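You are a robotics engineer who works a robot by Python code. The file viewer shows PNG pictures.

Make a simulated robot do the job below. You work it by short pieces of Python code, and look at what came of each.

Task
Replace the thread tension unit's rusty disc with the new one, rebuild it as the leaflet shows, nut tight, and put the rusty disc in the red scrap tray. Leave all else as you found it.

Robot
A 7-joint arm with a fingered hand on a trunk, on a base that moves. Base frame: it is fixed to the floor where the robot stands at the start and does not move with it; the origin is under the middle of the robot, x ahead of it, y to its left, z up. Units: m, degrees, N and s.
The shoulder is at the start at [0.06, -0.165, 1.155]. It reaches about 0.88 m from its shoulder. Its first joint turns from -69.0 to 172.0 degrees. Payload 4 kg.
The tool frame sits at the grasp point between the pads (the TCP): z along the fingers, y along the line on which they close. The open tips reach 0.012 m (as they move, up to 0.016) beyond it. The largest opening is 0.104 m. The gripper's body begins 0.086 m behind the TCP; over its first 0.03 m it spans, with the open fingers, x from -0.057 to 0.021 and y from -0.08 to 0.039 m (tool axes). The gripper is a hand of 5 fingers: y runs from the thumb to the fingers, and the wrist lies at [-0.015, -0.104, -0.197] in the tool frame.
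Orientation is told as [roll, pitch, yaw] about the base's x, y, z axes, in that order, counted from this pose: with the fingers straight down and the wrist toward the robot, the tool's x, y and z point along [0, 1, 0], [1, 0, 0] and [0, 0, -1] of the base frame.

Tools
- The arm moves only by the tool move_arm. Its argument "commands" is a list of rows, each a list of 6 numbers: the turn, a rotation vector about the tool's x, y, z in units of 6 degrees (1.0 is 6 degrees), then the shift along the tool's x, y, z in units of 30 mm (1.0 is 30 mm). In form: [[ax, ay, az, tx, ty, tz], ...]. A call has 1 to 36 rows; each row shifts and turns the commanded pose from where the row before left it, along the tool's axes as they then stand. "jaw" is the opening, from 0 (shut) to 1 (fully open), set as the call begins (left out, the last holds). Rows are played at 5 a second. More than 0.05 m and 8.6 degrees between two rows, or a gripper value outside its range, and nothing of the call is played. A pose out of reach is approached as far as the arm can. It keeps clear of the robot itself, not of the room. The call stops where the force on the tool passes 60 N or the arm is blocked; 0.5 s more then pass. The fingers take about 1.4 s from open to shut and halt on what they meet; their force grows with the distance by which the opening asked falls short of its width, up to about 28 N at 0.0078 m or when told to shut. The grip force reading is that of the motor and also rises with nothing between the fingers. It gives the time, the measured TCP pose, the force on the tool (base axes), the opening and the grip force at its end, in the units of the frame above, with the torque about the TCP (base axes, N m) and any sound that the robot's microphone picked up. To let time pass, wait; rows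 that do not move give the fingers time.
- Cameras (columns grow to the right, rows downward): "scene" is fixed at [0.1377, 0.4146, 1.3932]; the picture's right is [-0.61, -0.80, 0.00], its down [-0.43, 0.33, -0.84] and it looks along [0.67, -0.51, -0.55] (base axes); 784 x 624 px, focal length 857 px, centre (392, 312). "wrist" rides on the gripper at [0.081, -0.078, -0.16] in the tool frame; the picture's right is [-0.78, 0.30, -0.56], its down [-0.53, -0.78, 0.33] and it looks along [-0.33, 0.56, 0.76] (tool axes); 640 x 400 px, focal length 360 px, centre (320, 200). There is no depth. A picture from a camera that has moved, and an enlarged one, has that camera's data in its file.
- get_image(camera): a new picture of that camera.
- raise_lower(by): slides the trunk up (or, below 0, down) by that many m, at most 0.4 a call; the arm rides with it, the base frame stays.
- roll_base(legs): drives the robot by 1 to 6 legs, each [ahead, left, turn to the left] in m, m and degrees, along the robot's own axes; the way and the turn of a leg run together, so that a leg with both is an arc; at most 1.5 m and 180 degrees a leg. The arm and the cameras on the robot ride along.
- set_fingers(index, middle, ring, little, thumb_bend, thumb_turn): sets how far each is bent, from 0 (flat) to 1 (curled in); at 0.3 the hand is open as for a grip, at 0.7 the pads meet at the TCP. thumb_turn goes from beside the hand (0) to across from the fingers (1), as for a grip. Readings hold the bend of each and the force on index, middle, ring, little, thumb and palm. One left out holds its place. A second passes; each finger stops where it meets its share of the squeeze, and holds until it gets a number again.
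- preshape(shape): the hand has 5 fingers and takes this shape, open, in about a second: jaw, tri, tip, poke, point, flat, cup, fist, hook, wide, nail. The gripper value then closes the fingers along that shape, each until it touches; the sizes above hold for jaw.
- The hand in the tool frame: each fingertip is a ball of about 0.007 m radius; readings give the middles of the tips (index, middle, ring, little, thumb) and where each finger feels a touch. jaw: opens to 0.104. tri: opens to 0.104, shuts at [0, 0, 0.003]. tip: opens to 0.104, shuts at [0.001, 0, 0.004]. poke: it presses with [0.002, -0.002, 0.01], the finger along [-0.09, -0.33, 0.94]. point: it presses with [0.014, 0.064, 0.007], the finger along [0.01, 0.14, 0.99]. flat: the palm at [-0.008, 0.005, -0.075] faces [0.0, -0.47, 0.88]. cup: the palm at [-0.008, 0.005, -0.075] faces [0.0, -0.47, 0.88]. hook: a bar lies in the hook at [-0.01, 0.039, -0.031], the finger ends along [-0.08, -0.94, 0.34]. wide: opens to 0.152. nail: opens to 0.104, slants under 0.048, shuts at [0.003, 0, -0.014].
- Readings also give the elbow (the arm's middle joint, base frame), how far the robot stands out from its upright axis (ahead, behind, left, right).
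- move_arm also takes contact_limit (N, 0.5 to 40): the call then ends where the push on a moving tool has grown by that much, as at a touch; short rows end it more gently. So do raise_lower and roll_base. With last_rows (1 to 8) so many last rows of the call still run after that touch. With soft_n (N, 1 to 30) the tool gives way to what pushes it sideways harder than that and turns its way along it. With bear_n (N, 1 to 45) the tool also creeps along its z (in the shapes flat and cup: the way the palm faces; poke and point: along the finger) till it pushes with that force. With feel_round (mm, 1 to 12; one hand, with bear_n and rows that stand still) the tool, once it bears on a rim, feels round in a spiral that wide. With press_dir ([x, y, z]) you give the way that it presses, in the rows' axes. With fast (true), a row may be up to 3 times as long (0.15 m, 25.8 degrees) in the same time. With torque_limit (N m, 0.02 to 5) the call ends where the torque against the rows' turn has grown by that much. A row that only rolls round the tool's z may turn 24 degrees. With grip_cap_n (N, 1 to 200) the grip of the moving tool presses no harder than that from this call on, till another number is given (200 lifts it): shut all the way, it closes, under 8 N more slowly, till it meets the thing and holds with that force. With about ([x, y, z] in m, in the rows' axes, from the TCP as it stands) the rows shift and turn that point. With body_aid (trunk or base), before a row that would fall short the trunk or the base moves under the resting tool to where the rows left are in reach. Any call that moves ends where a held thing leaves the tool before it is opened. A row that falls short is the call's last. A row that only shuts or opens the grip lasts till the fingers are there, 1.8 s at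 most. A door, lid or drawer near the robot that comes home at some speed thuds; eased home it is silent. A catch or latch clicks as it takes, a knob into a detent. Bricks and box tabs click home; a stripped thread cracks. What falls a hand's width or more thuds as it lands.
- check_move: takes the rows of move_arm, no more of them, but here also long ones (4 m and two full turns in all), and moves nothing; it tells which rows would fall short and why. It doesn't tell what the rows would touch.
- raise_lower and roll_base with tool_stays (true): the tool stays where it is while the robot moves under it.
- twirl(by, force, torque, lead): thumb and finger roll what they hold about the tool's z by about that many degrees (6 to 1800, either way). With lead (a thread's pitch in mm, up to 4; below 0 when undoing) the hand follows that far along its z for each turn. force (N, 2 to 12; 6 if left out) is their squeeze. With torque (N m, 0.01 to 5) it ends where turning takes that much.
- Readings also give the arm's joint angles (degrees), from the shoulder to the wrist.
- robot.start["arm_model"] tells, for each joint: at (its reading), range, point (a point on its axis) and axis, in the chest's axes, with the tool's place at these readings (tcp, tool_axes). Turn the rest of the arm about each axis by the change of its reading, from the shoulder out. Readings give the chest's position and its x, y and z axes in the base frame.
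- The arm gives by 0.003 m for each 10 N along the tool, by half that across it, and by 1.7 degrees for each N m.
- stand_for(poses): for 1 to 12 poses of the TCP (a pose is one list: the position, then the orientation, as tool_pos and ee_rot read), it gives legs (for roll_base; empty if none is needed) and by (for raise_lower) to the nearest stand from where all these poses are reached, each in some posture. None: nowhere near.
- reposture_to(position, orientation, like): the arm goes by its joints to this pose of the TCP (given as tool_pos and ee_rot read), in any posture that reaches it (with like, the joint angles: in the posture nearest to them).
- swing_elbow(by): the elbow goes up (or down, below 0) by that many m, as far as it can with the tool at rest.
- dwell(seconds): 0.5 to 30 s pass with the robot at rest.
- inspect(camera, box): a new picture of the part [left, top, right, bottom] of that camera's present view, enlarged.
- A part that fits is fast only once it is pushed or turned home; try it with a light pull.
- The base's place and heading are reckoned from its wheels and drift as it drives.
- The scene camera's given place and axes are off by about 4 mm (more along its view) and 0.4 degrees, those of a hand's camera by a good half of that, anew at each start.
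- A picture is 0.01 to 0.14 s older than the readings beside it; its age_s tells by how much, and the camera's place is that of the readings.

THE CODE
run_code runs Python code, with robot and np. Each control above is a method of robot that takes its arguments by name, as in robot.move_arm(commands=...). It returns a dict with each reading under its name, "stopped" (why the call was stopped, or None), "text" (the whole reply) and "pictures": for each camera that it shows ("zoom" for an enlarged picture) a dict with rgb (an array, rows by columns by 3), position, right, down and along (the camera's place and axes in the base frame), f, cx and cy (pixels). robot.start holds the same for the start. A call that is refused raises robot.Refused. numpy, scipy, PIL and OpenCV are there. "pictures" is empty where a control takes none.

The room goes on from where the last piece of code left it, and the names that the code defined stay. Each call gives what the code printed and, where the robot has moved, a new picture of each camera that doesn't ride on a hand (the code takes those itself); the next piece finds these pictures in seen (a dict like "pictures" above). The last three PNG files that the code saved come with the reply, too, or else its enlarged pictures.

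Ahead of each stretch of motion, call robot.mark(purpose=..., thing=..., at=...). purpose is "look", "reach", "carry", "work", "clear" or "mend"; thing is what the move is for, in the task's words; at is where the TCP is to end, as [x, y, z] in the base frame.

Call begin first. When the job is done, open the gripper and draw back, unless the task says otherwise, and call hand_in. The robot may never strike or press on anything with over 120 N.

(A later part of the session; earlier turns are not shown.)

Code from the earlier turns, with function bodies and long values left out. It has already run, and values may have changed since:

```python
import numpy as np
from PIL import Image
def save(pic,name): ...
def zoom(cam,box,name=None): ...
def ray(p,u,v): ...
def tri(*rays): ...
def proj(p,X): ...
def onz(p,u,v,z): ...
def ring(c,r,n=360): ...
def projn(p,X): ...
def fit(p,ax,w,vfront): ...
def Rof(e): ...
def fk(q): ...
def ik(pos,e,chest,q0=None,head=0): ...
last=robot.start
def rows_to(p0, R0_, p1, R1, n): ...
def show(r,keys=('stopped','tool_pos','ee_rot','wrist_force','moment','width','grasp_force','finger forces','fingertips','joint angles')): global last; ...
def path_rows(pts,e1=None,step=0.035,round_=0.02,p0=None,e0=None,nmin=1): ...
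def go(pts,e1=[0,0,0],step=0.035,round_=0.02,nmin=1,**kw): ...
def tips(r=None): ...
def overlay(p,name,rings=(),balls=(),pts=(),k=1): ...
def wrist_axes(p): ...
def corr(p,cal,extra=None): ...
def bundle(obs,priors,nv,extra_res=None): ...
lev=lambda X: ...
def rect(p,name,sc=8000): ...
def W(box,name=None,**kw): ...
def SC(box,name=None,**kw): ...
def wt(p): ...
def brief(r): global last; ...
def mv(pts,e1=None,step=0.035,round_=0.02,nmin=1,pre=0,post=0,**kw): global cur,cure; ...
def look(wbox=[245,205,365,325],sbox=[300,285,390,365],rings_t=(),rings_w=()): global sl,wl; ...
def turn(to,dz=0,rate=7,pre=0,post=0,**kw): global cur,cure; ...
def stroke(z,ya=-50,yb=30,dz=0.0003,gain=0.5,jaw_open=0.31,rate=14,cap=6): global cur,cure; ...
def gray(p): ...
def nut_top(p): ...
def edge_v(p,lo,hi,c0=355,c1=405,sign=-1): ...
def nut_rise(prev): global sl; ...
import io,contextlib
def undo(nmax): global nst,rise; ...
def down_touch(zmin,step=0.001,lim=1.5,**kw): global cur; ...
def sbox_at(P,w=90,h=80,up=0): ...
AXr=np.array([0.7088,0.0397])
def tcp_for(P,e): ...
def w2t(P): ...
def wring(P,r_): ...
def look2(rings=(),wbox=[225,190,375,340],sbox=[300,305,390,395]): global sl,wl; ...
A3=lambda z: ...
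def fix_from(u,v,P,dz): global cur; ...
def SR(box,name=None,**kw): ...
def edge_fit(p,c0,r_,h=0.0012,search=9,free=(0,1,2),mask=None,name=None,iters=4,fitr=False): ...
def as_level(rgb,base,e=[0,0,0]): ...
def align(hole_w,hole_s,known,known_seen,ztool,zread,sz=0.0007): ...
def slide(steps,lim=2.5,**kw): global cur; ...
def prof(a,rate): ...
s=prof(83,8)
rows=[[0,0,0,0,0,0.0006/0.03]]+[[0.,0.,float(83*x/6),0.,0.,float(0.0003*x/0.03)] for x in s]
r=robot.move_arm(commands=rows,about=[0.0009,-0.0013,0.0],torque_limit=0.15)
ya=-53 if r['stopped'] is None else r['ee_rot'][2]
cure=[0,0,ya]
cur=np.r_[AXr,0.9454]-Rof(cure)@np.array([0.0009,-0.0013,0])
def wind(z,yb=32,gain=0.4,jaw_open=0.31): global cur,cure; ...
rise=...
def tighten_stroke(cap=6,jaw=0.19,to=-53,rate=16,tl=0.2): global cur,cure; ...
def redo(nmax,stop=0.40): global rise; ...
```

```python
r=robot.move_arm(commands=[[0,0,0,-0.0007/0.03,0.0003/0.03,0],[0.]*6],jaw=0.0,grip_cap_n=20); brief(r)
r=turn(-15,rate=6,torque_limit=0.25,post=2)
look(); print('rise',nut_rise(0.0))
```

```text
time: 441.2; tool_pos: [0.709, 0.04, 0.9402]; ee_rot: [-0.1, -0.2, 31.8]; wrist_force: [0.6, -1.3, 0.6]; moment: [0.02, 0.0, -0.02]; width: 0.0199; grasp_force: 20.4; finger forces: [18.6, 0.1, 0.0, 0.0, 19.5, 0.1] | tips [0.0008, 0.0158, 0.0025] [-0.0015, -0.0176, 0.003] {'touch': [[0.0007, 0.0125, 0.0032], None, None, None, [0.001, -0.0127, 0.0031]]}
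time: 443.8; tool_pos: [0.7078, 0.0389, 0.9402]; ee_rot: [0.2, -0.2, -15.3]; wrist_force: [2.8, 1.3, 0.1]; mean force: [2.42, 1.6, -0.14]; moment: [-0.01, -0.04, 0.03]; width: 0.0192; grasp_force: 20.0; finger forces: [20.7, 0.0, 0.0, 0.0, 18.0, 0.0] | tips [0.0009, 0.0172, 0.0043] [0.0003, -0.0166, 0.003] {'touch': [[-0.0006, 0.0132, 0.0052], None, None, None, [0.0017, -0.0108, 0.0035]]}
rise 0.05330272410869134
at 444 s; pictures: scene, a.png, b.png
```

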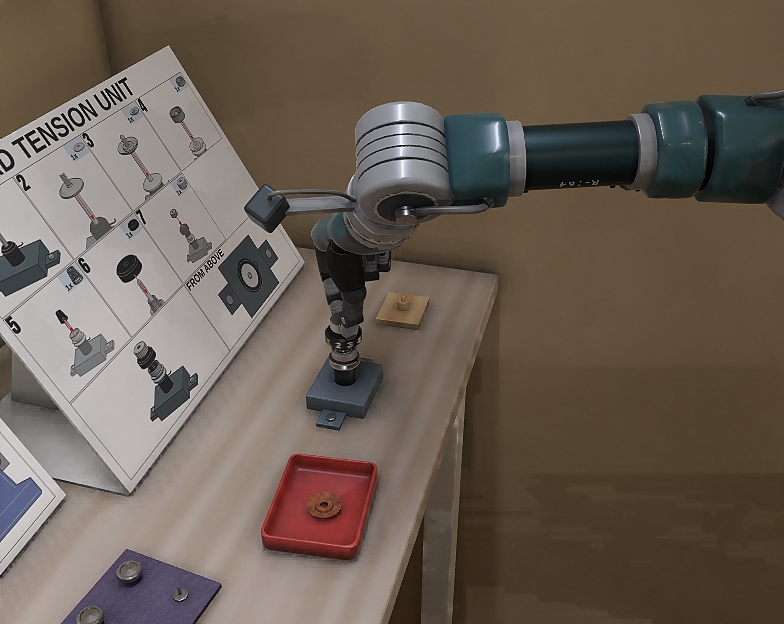

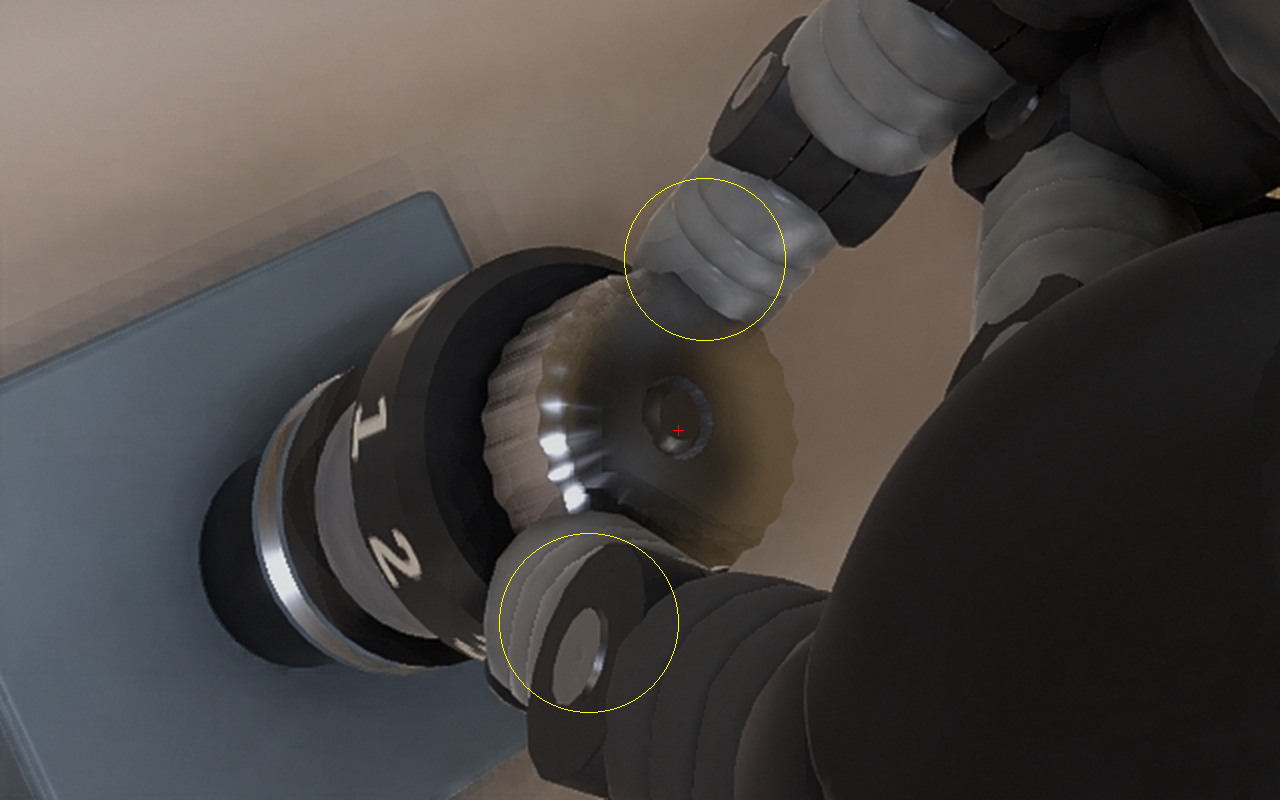

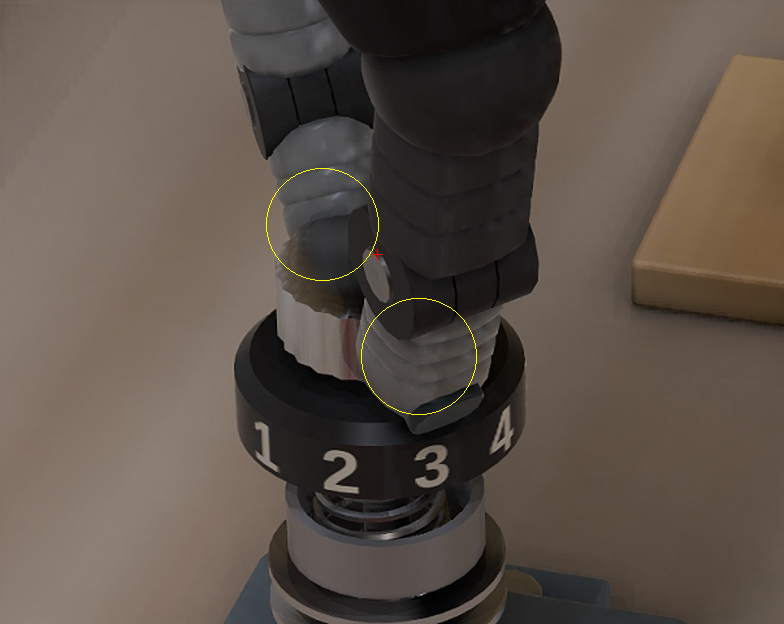

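```python
crops=[np.asarray(wl['rgb'])[110:310,220:420]]; sc_=[np.asarray(sl['rgb'])[200:400,260:460]]
for to in (-25,-35):
    r=turn(to,rate=4,torque_limit=0.2,post=2)
    look(); crops.append(np.asarray(wl['rgb'])[110:310,220:420]); sc_.append(np.asarray(sl['rgb'])[200:400,260:460])
    if r['stopped'] or abs(r['moment'][2])>0.2: break
M=np.vstack([np.hstack(crops),np.hstack(sc_)]).astype(np.uint8); Image.fromarray(M).resize((M.shape[1]*5//2,M.shape[0]*5//2),Image.LANCZOS).save('c.png')
```

```text
time: 445.2; tool_pos: [0.708, 0.039, 0.9401]; ee_rot: [0.4, 0.2, -25.1]; wrist_force: [0.4, 1.5, -1.2]; mean force: [0.16, 2.08, -0.36]; moment: [0.02, 0.02, 0.0]; width: 0.0192; grasp_force: 19.9; finger forces: [19.1, 0.1, 0.0, 0.1, 19.6, 0.0] | tips [0.0014, 0.0165, 0.0048] [0.0003, -0.0166, 0.003] {'touch': [[0.0004, 0.0124, 0.004], None, None, None, [0.0009, -0.0124, 0.0039]]}
time: 446.5; tool_pos: [0.7082, 0.0393, 0.9401]; ee_rot: [0.2, 0.0, -35.5]; wrist_force: [1.4, 4.3, 0.3]; mean force: [0.97, 3.3, -0.02]; moment: [-0.03, -0.03, 0.03]; width: 0.0193; grasp_force: 20.2; finger forces: [18.9, 0.0, 0.0, 0.0, 19.3, 0.0] | tips [0.0014, 0.0165, 0.0048] [0.0, -0.0158, 0.0025] {'touch': [[0.0002, 0.0131, 0.0032], None, None, None, [0.0015, -0.0121, 0.0025]]}
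at 447 s; pictures: scene, a.png, b.png, c.png
```

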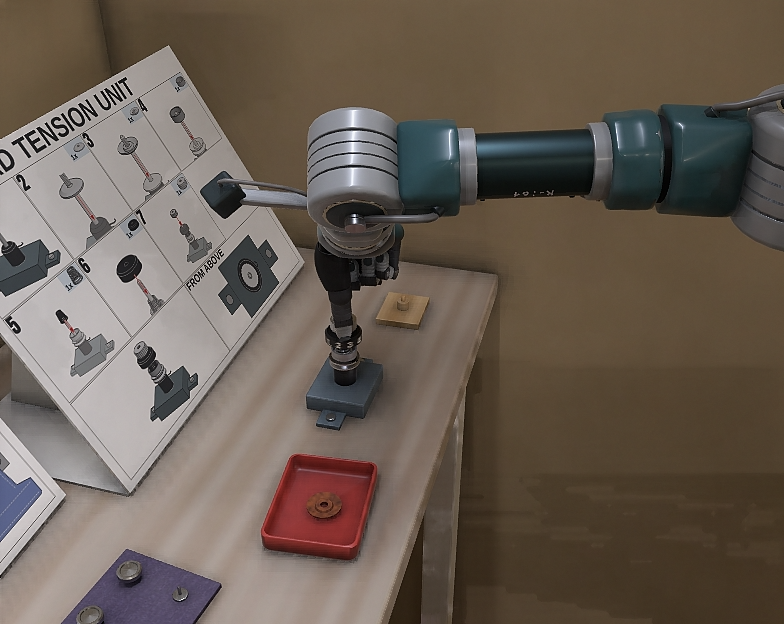

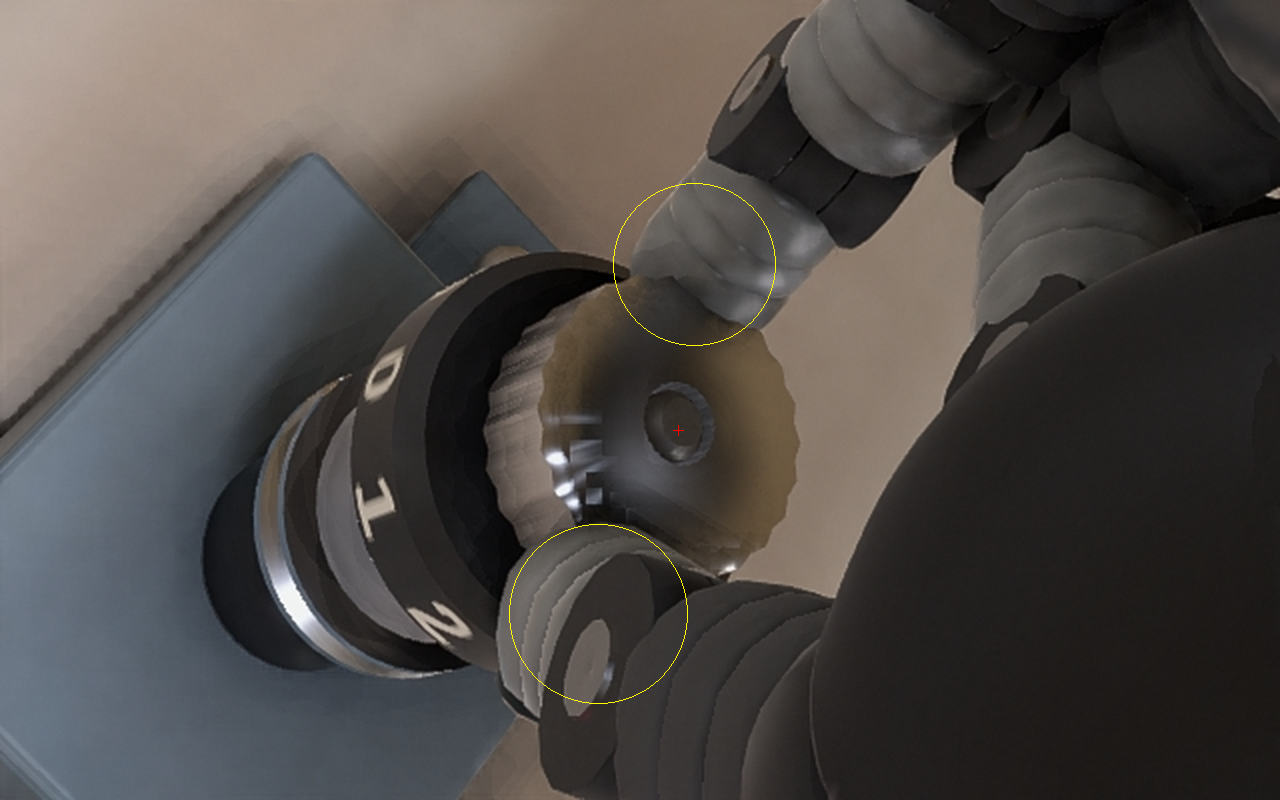

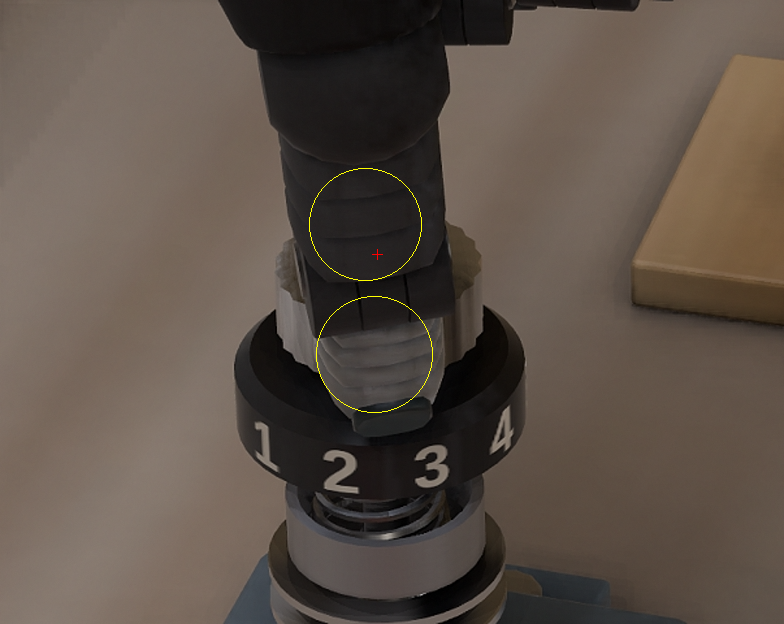

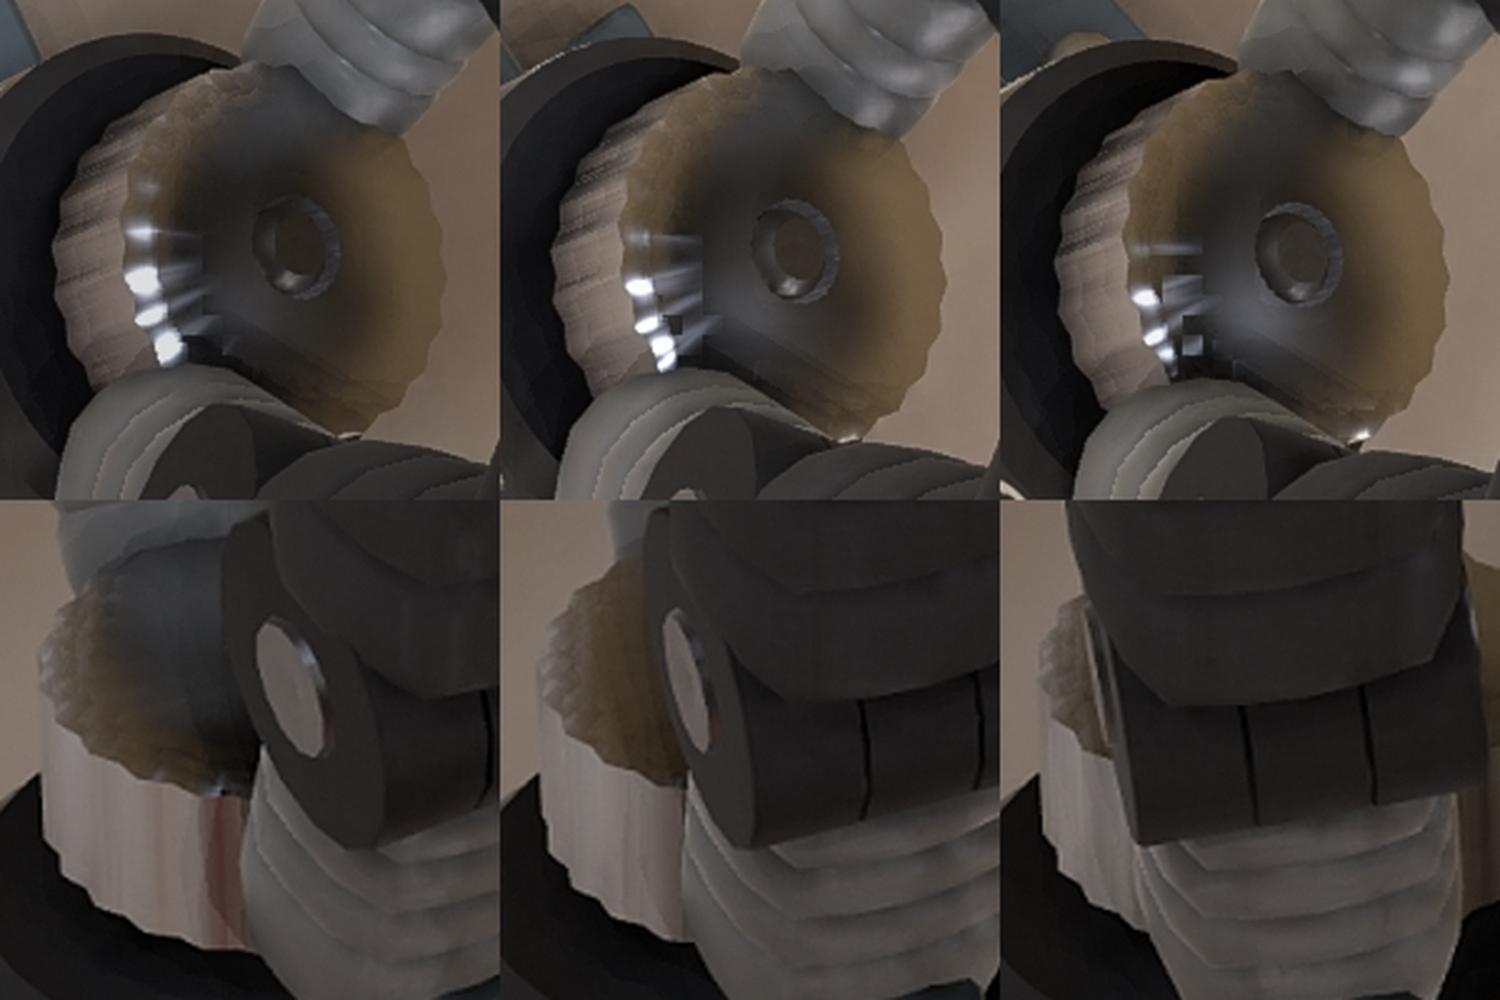

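```python
crops=crops[-1:]; sc_=sc_[-1:]
for to in (-44,-53):
    r=turn(to,rate=4,torque_limit=0.2,post=2)
    look(); crops.append(np.asarray(wl['rgb'])[110:310,220:420]); sc_.append(np.asarray(sl['rgb'])[200:400,290:490])
    if r['stopped'] or abs(r['moment'][2])>0.2: break
M=np.vstack([np.hstack(crops),np.hstack(sc_)]).astype(np.uint8); Image.fromarray(M).resize((M.shape[1]*5//2,M.shape[0]*5//2),Image.LANCZOS).save('c.png')
```

```text
time: 447.8; tool_pos: [0.7081, 0.0394, 0.94]; ee_rot: [0.3, 0.0, -44.5]; wrist_force: [3.1, 2.6, -0.5]; mean force: [2.4, 2.56, 0.19]; moment: [-0.01, -0.04, 0.02]; width: 0.0193; grasp_force: 19.8; finger forces: [18.9, 0.1, 0.0, 0.0, 19.0, 0.0] | tips [0.0014, 0.0165, 0.0048] [0.0, -0.0158, 0.0025] {'touch': [[-0.0011, 0.0135, 0.0045], None, None, None, [0.0009, -0.0119, 0.0036]]}
time: 449.0; tool_pos: [0.7082, 0.0391, 0.9411]; ee_rot: [0.0, 0.0, -53.1]; wrist_force: [-0.1, 1.3, 0.3]; mean force: [0.5, 1.16, -0.02]; moment: [-0.01, -0.06, 0.02]; width: 0.0193; grasp_force: 20.5; finger forces: [18.3, 0.1, 0.1, 0.0, 19.4, 0.1] | tips [0.0014, 0.0165, 0.0048] [0.0005, -0.017, 0.0022] {'touch': [[-0.0003, 0.0126, 0.0036], None, None, None, [0.0014, -0.012, 0.0025]]}
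at 449 s; pictures: scene, a.png, b.png, c.png
```

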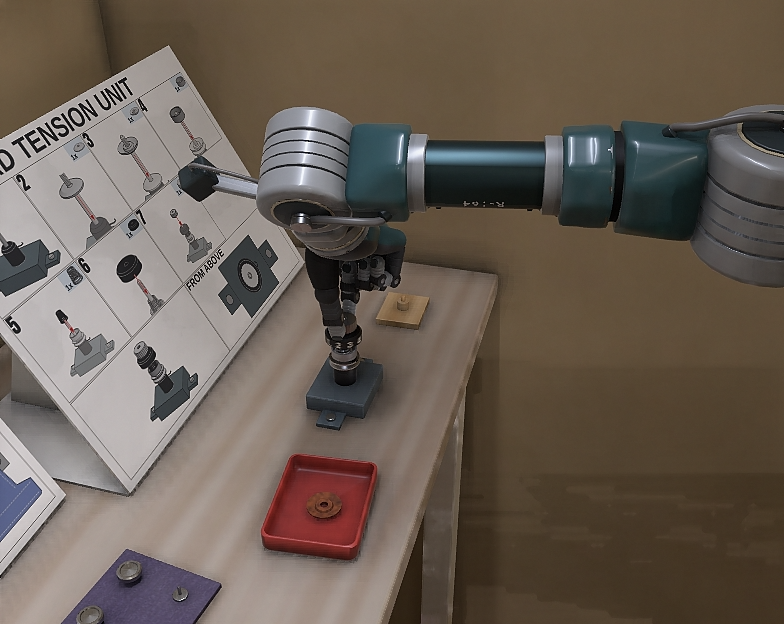

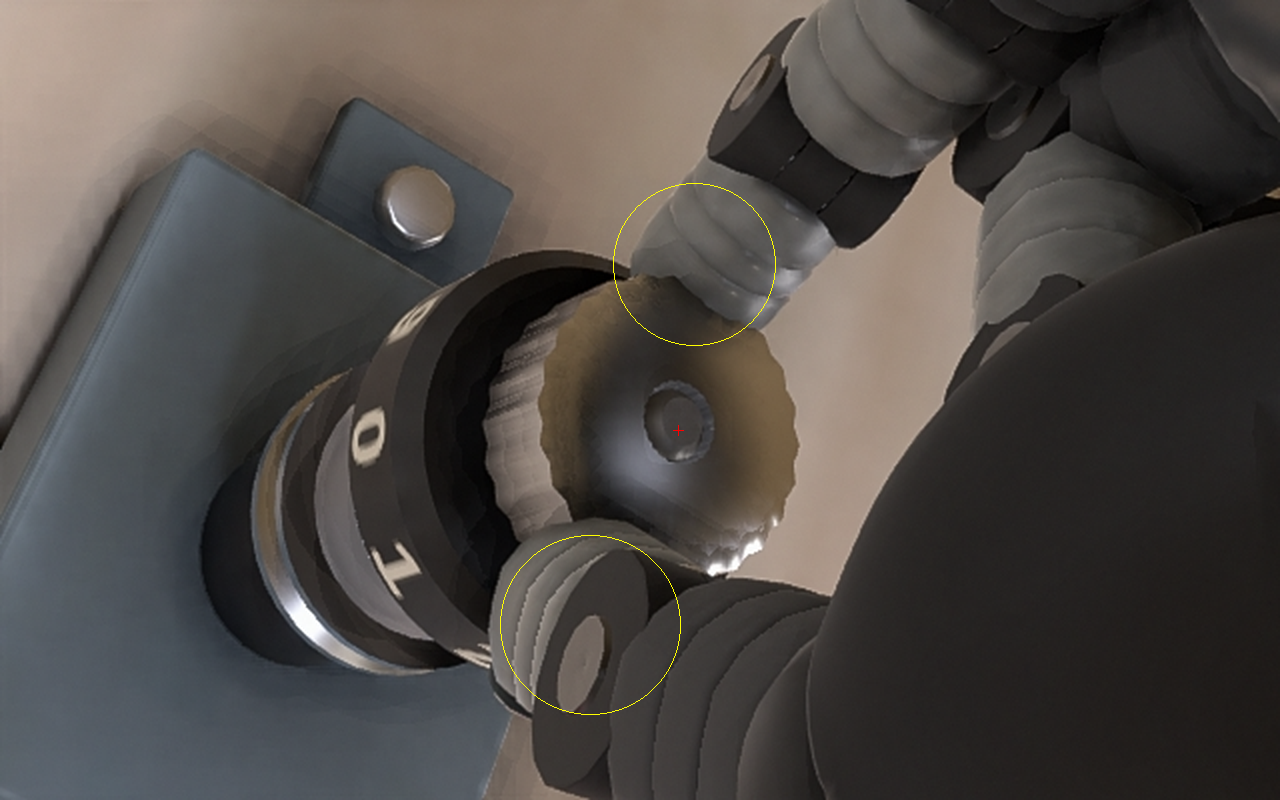

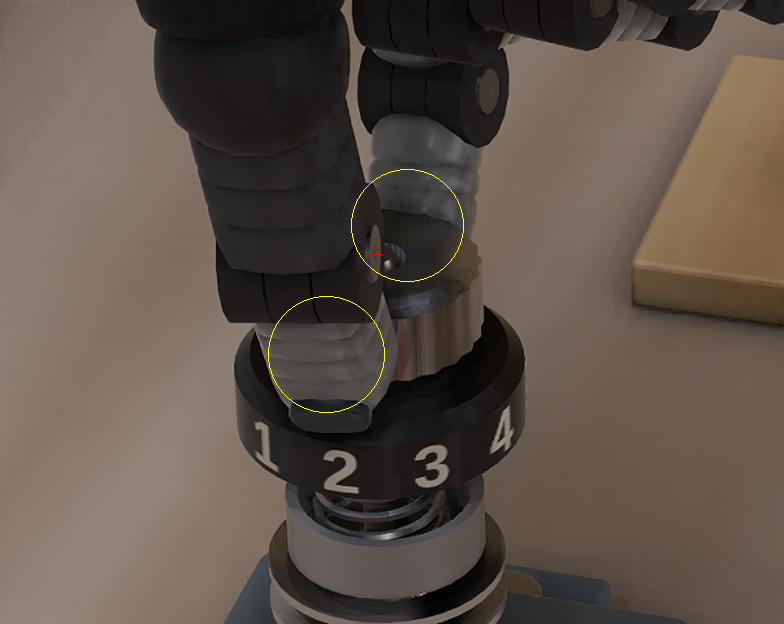

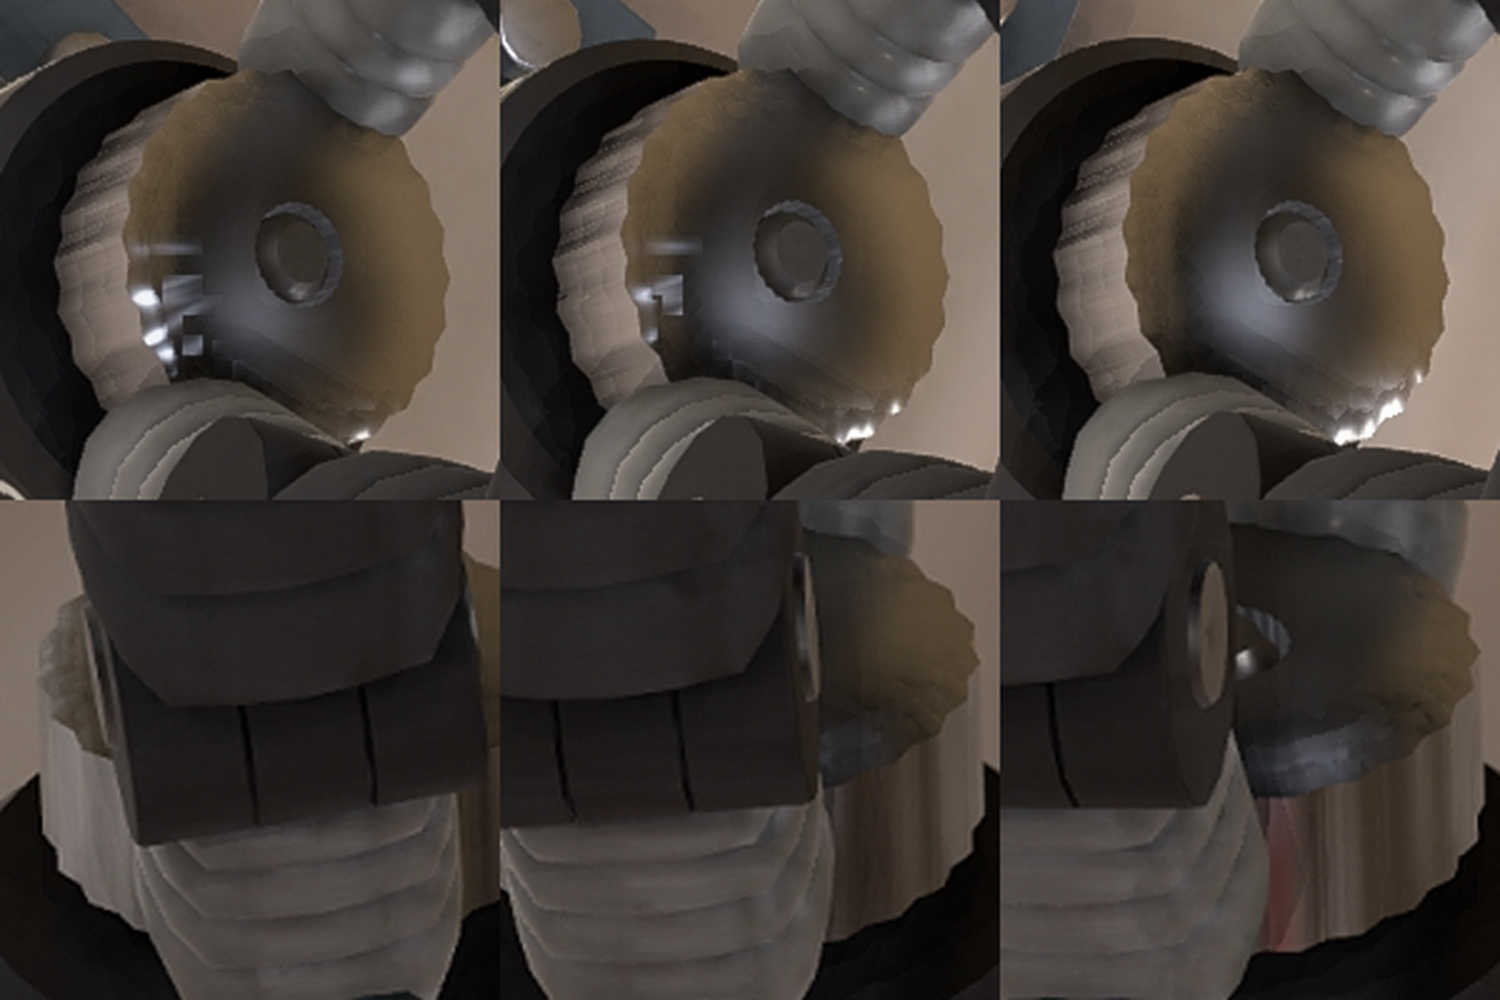

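```python
print(cur,cure)
look()
```

```text
[0.7088 0.0398 0.9412] [0, 0, -53]
at 449 s; pictures: a.png, b.png
```

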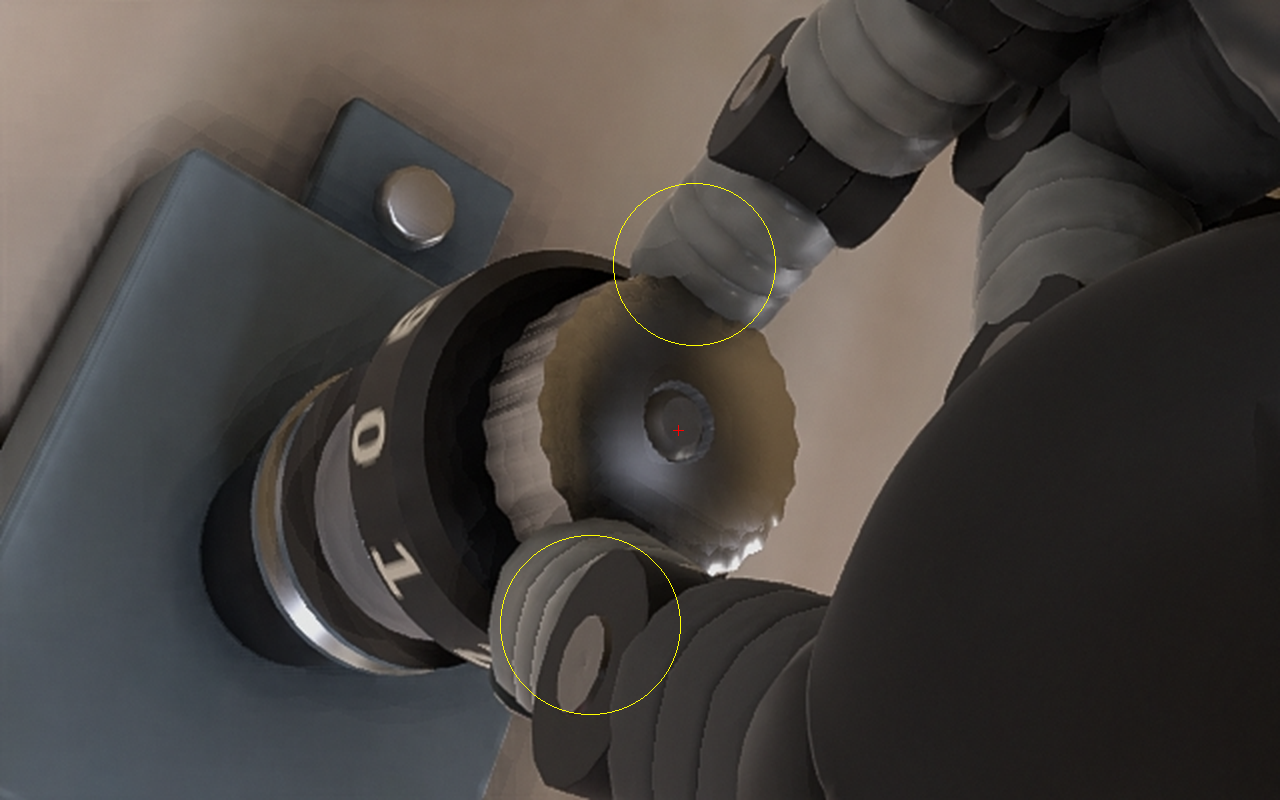

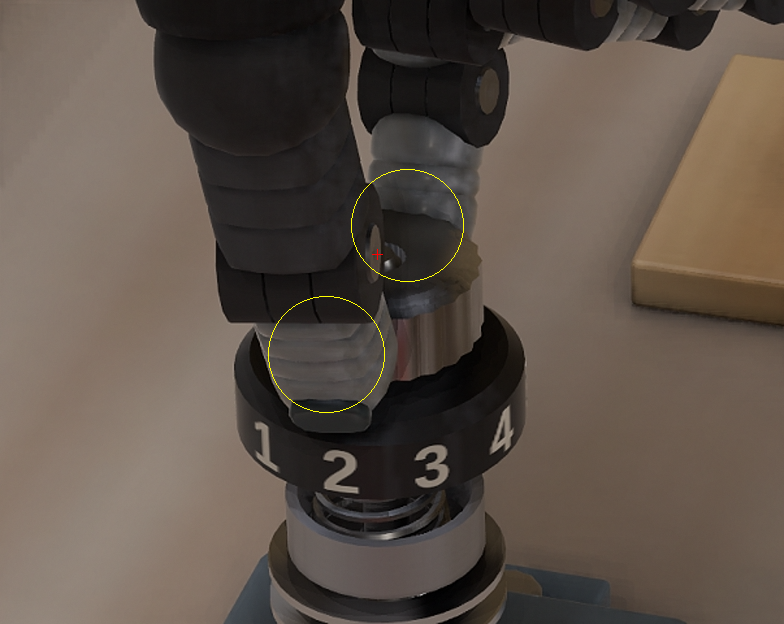

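```python
robot.mark(purpose="work",thing="nut",at=[0.7088,0.0397,0.9412])
r=wind(0.9412)
print(nut_rise(0)); look()
```

```text
time: 451.9; tool_pos: [0.7086, 0.0388, 0.943]; ee_rot: [0.0, -0.5, 31.7]; wrist_force: [1.1, 0.2, -0.2]; moment: [0.0, 0.01, -0.02]; width: 0.0328; grasp_force: 0.0; finger forces: [0.0, 0.0, 0.0, 0.0, 0.0, 0.1] | tips [-0.0001, 0.0231, 0.0035] [-0.0002, -0.0247, 0.0034] {}
-0.1322260110899957
at 452 s; pictures: scene, a.png, b.png
```

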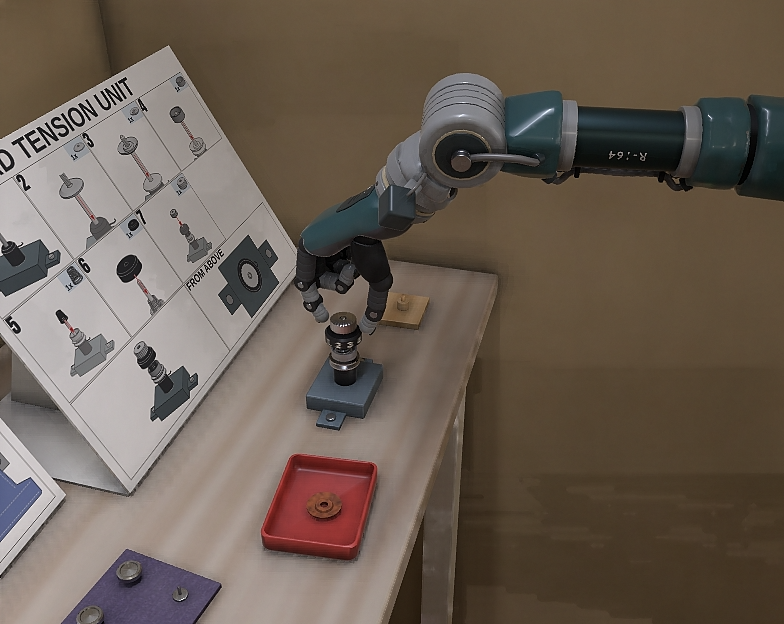

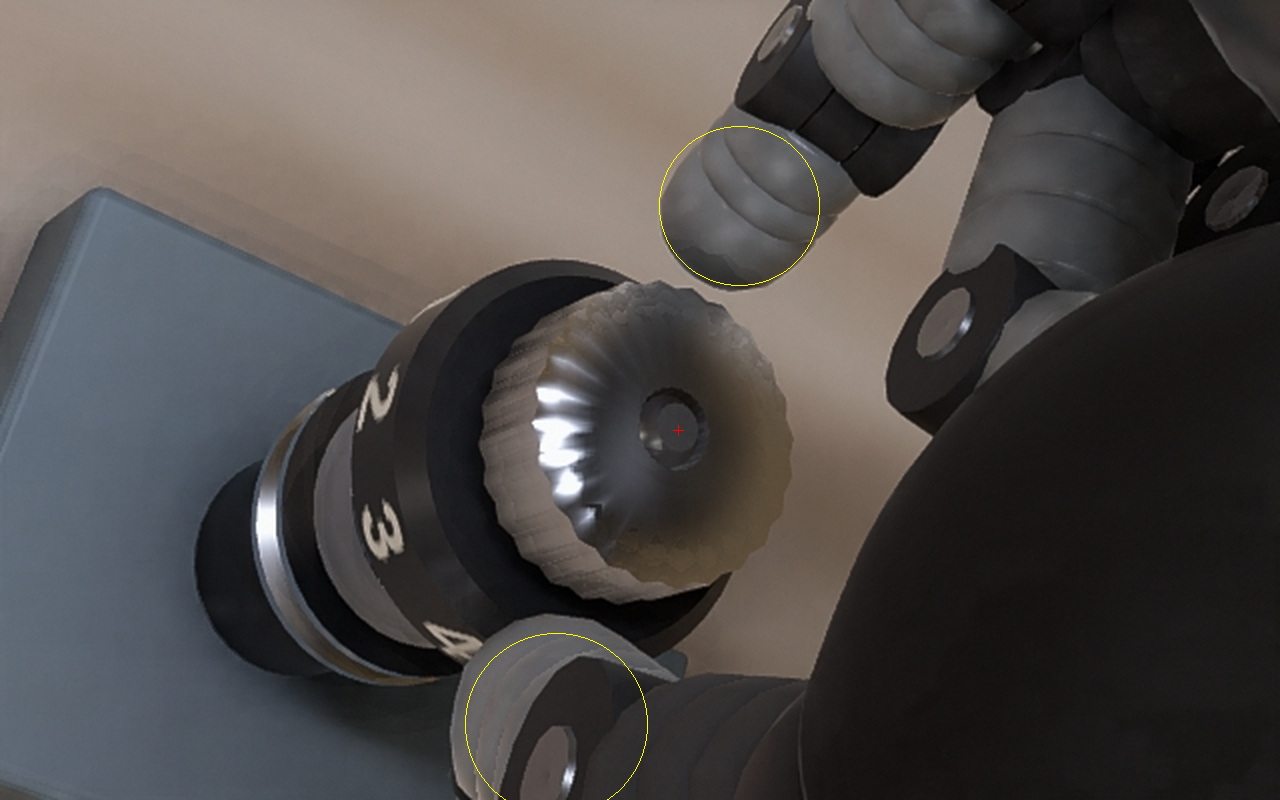

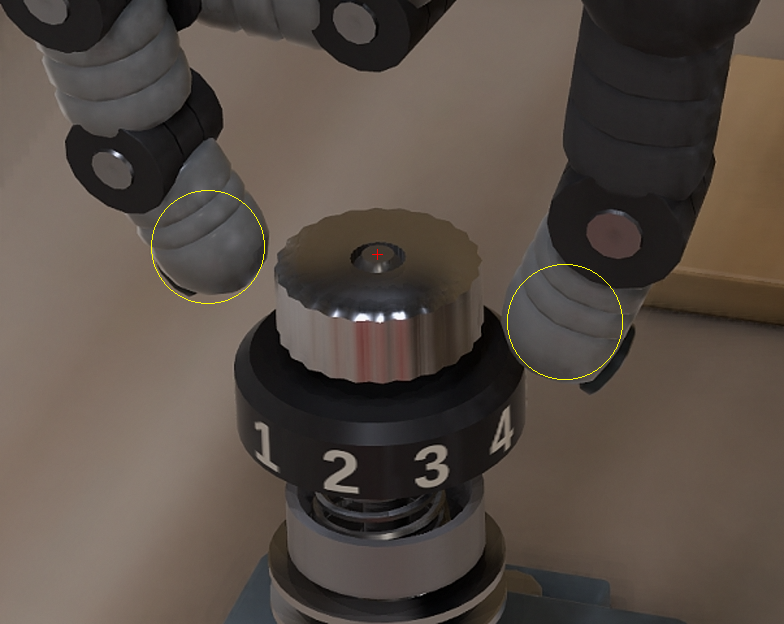

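```python
r=robot.move_arm(commands=[[0.]*6],jaw=0.0,grip_cap_n=20); brief(r)
w0=zoom('wrist',[245,205,365,325])
r=turn(-10,rate=5,post=2,torque_limit=0.2)
print(r['text'])
w1=zoom('wrist',[245,205,365,325])
from PIL import Image
Image.fromarray(np.vstack([w0['rgb'],w1['rgb']])).save('c.png')
```

```text
time: 453.0; tool_pos: [0.709, 0.0386, 0.9425]; ee_rot: [0.2, -0.4, 31.6]; wrist_force: [1.1, 0.1, -0.3]; mean force: [0.45, 0.22, 0.02]; moment: [0.0, -0.03, 0.05]; width: 0.0207; grasp_force: 20.1; finger forces: [13.4, 0.0, 0.1, 0.0, 12.8, 0.0] | tips [0.0011, 0.0169, 0.0047] [-0.0002, -0.0168, 0.0031] {'touch': [[-0.0002, 0.0125, 0.004], None, None, None, [0.0012, -0.0118, 0.003]]}
time: 455.7; tool_pos: [0.7085, 0.0384, 0.9426]; ee_rot: [0.3, -0.1, -10.3]; wrist_force: [-2.2, -2.7, 0.3]; mean force: [-1.32, -2.52, 0.08]; moment: [-0.03, 0.0, 0.01]; width: 0.0186; grasp_force: 20.1; finger forces: [17.3, 0.0, 0.0, 0.0, 18.3, 0.0] | tips [0.0014, 0.0173, 0.0042] [0.0007, -0.0172, 0.0028] {'touch': [[0.0011, 0.0129, 0.0039], None, None, None, [0.0021, -0.0122, 0.0026]]}
time: 455.7
tool_pos: [0.7085, 0.0384, 0.9426]
ee_rot: [0.3, -0.1, -10.3]
wrist_force: [-2.2, -2.7, 0.3]
mean force: [-1.32, -2.52, 0.08]
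moment: [-0.03, 0.0, 0.01]
width: 0.0186
grasp_force: 20.1
shape: tip
bend: [0.62, 1.0, 1.0, 1.0, 0.63, 1.0]
finger forces: [17.3, 0.0, 0.0, 0.0, 18.3, 0.0]
fingertips: [[0.0014, 0.0173, 0.0042], [-0.0095, -0.002, -0.0581], [-0.0246, -0.0044, -0.0661], [-0.0369, -0.0048, -0.0704], [0.0007, -0.0172, 0.0028]]
touch: [[0.0011, 0.0129, 0.0039], -, -, -, [0.0021, -0.0122, 0.0026]]
joint angles: [94.4, 10.1, -96.3, 65.1, -118.9, 72.4, -108.4]
elbow: [0.3973, -0.2058, 1.156]
joints allow a turn about the tool's z of: [50.0, -40.0]
trunk travel left (down, up): [-0.627, 0.283]
robot x, y, heading: [0.0023, -0.0053, -0.0]
stands out: [0.753, 0.24, 0.24, 0.278]
chest position: [0.0052, -0.0031, 1.1323]
chest axes: [[1.0, -0.0002, -0.0034], [0.0002, 1.0, 0.0017], [0.0034, -0.0017, 1.0]]
at 456 s; pictures: scene, c.png
```

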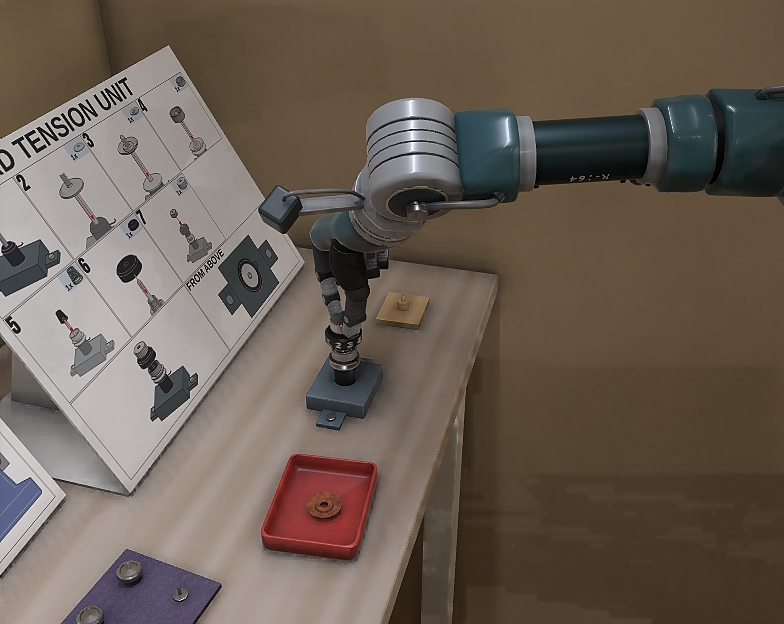

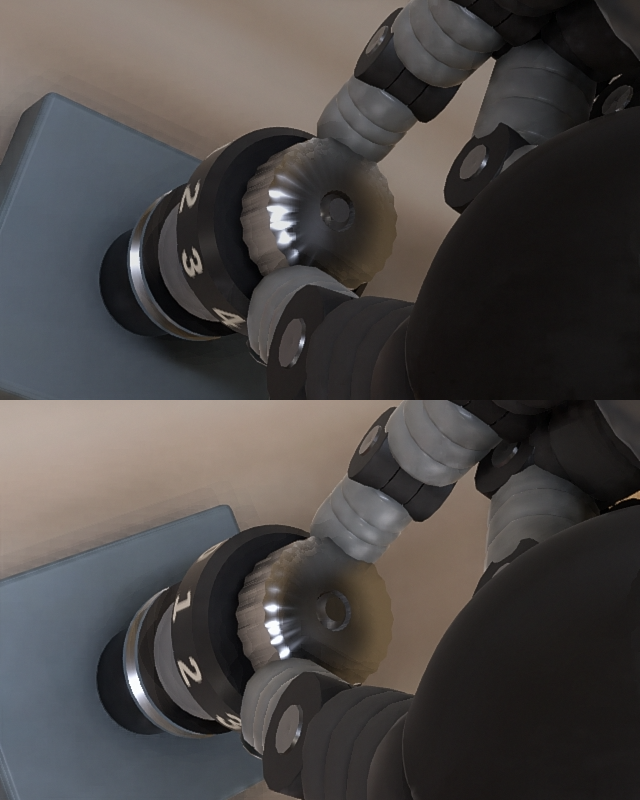

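```python
r=turn(-53,rate=5,post=2,torque_limit=0.2)
w2=zoom('wrist',[245,205,365,325])
Image.fromarray(np.vstack([w1['rgb'],w2['rgb']])).save('c.png')
```

```text
time: 458.4; tool_pos: [0.7076, 0.04, 0.9424]; ee_rot: [0.0, 0.1, -53.7]; wrist_force: [-2.6, -0.9, 0.5]; mean force: [-2.89, -1.28, 1.12]; moment: [-0.02, 0.02, 0.03]; width: 0.0182; grasp_force: 20.8; finger forces: [17.7, 0.0, 0.2, 0.1, 18.8, 0.1] | tips [0.0021, 0.0155, 0.0034] [0.0019, -0.0172, 0.0033] {'touch': [[0.0008, 0.0127, 0.004], None, None, None, [0.0015, -0.0121, 0.0034]]}
at 458 s; pictures: scene, c.png
```

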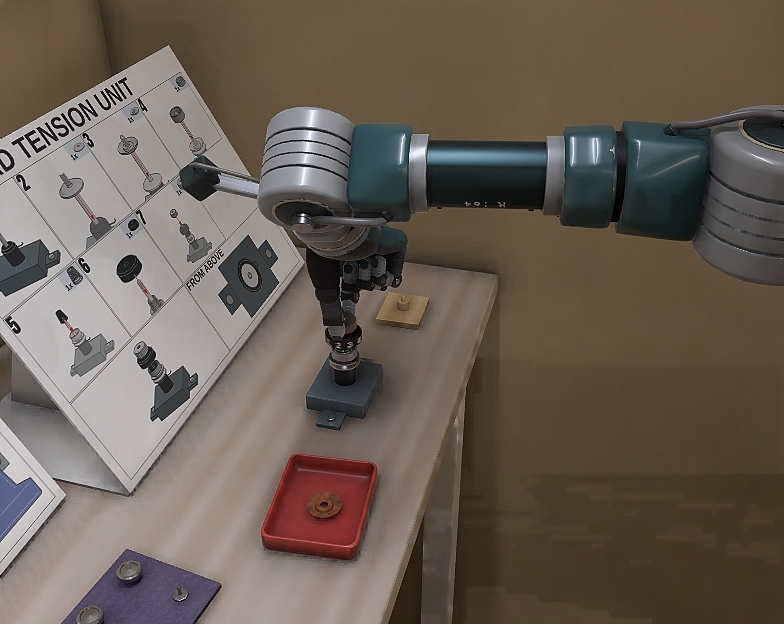

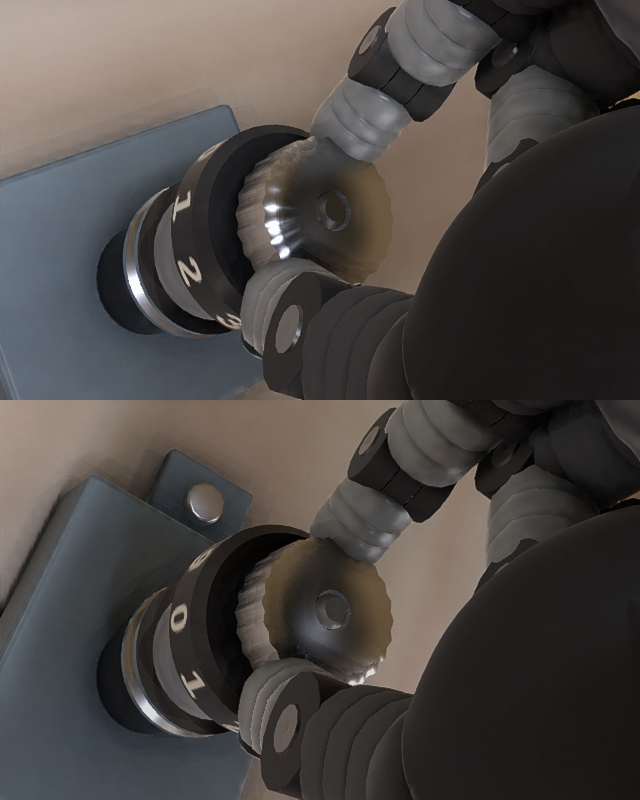

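```python
r=wind(0.9405)
print(nut_rise(-0.3)); look()
```

```text
time: 461.3; tool_pos: [0.7105, 0.0394, 0.9391]; ee_rot: [-0.1, -0.5, 31.8]; wrist_force: [0.4, 0.5, -0.3]; moment: [0.03, -0.02, 0.03]; width: 0.0312; grasp_force: 0.0; finger forces: [0.1, 0.0, 0.1, 0.1, 0.1, 0.0] | tips [-0.0001, 0.024, 0.0042] [0.0014, -0.0251, 0.0028] {}
-0.3710758278016853
at 461 s; pictures: scene, a.png, b.png
```

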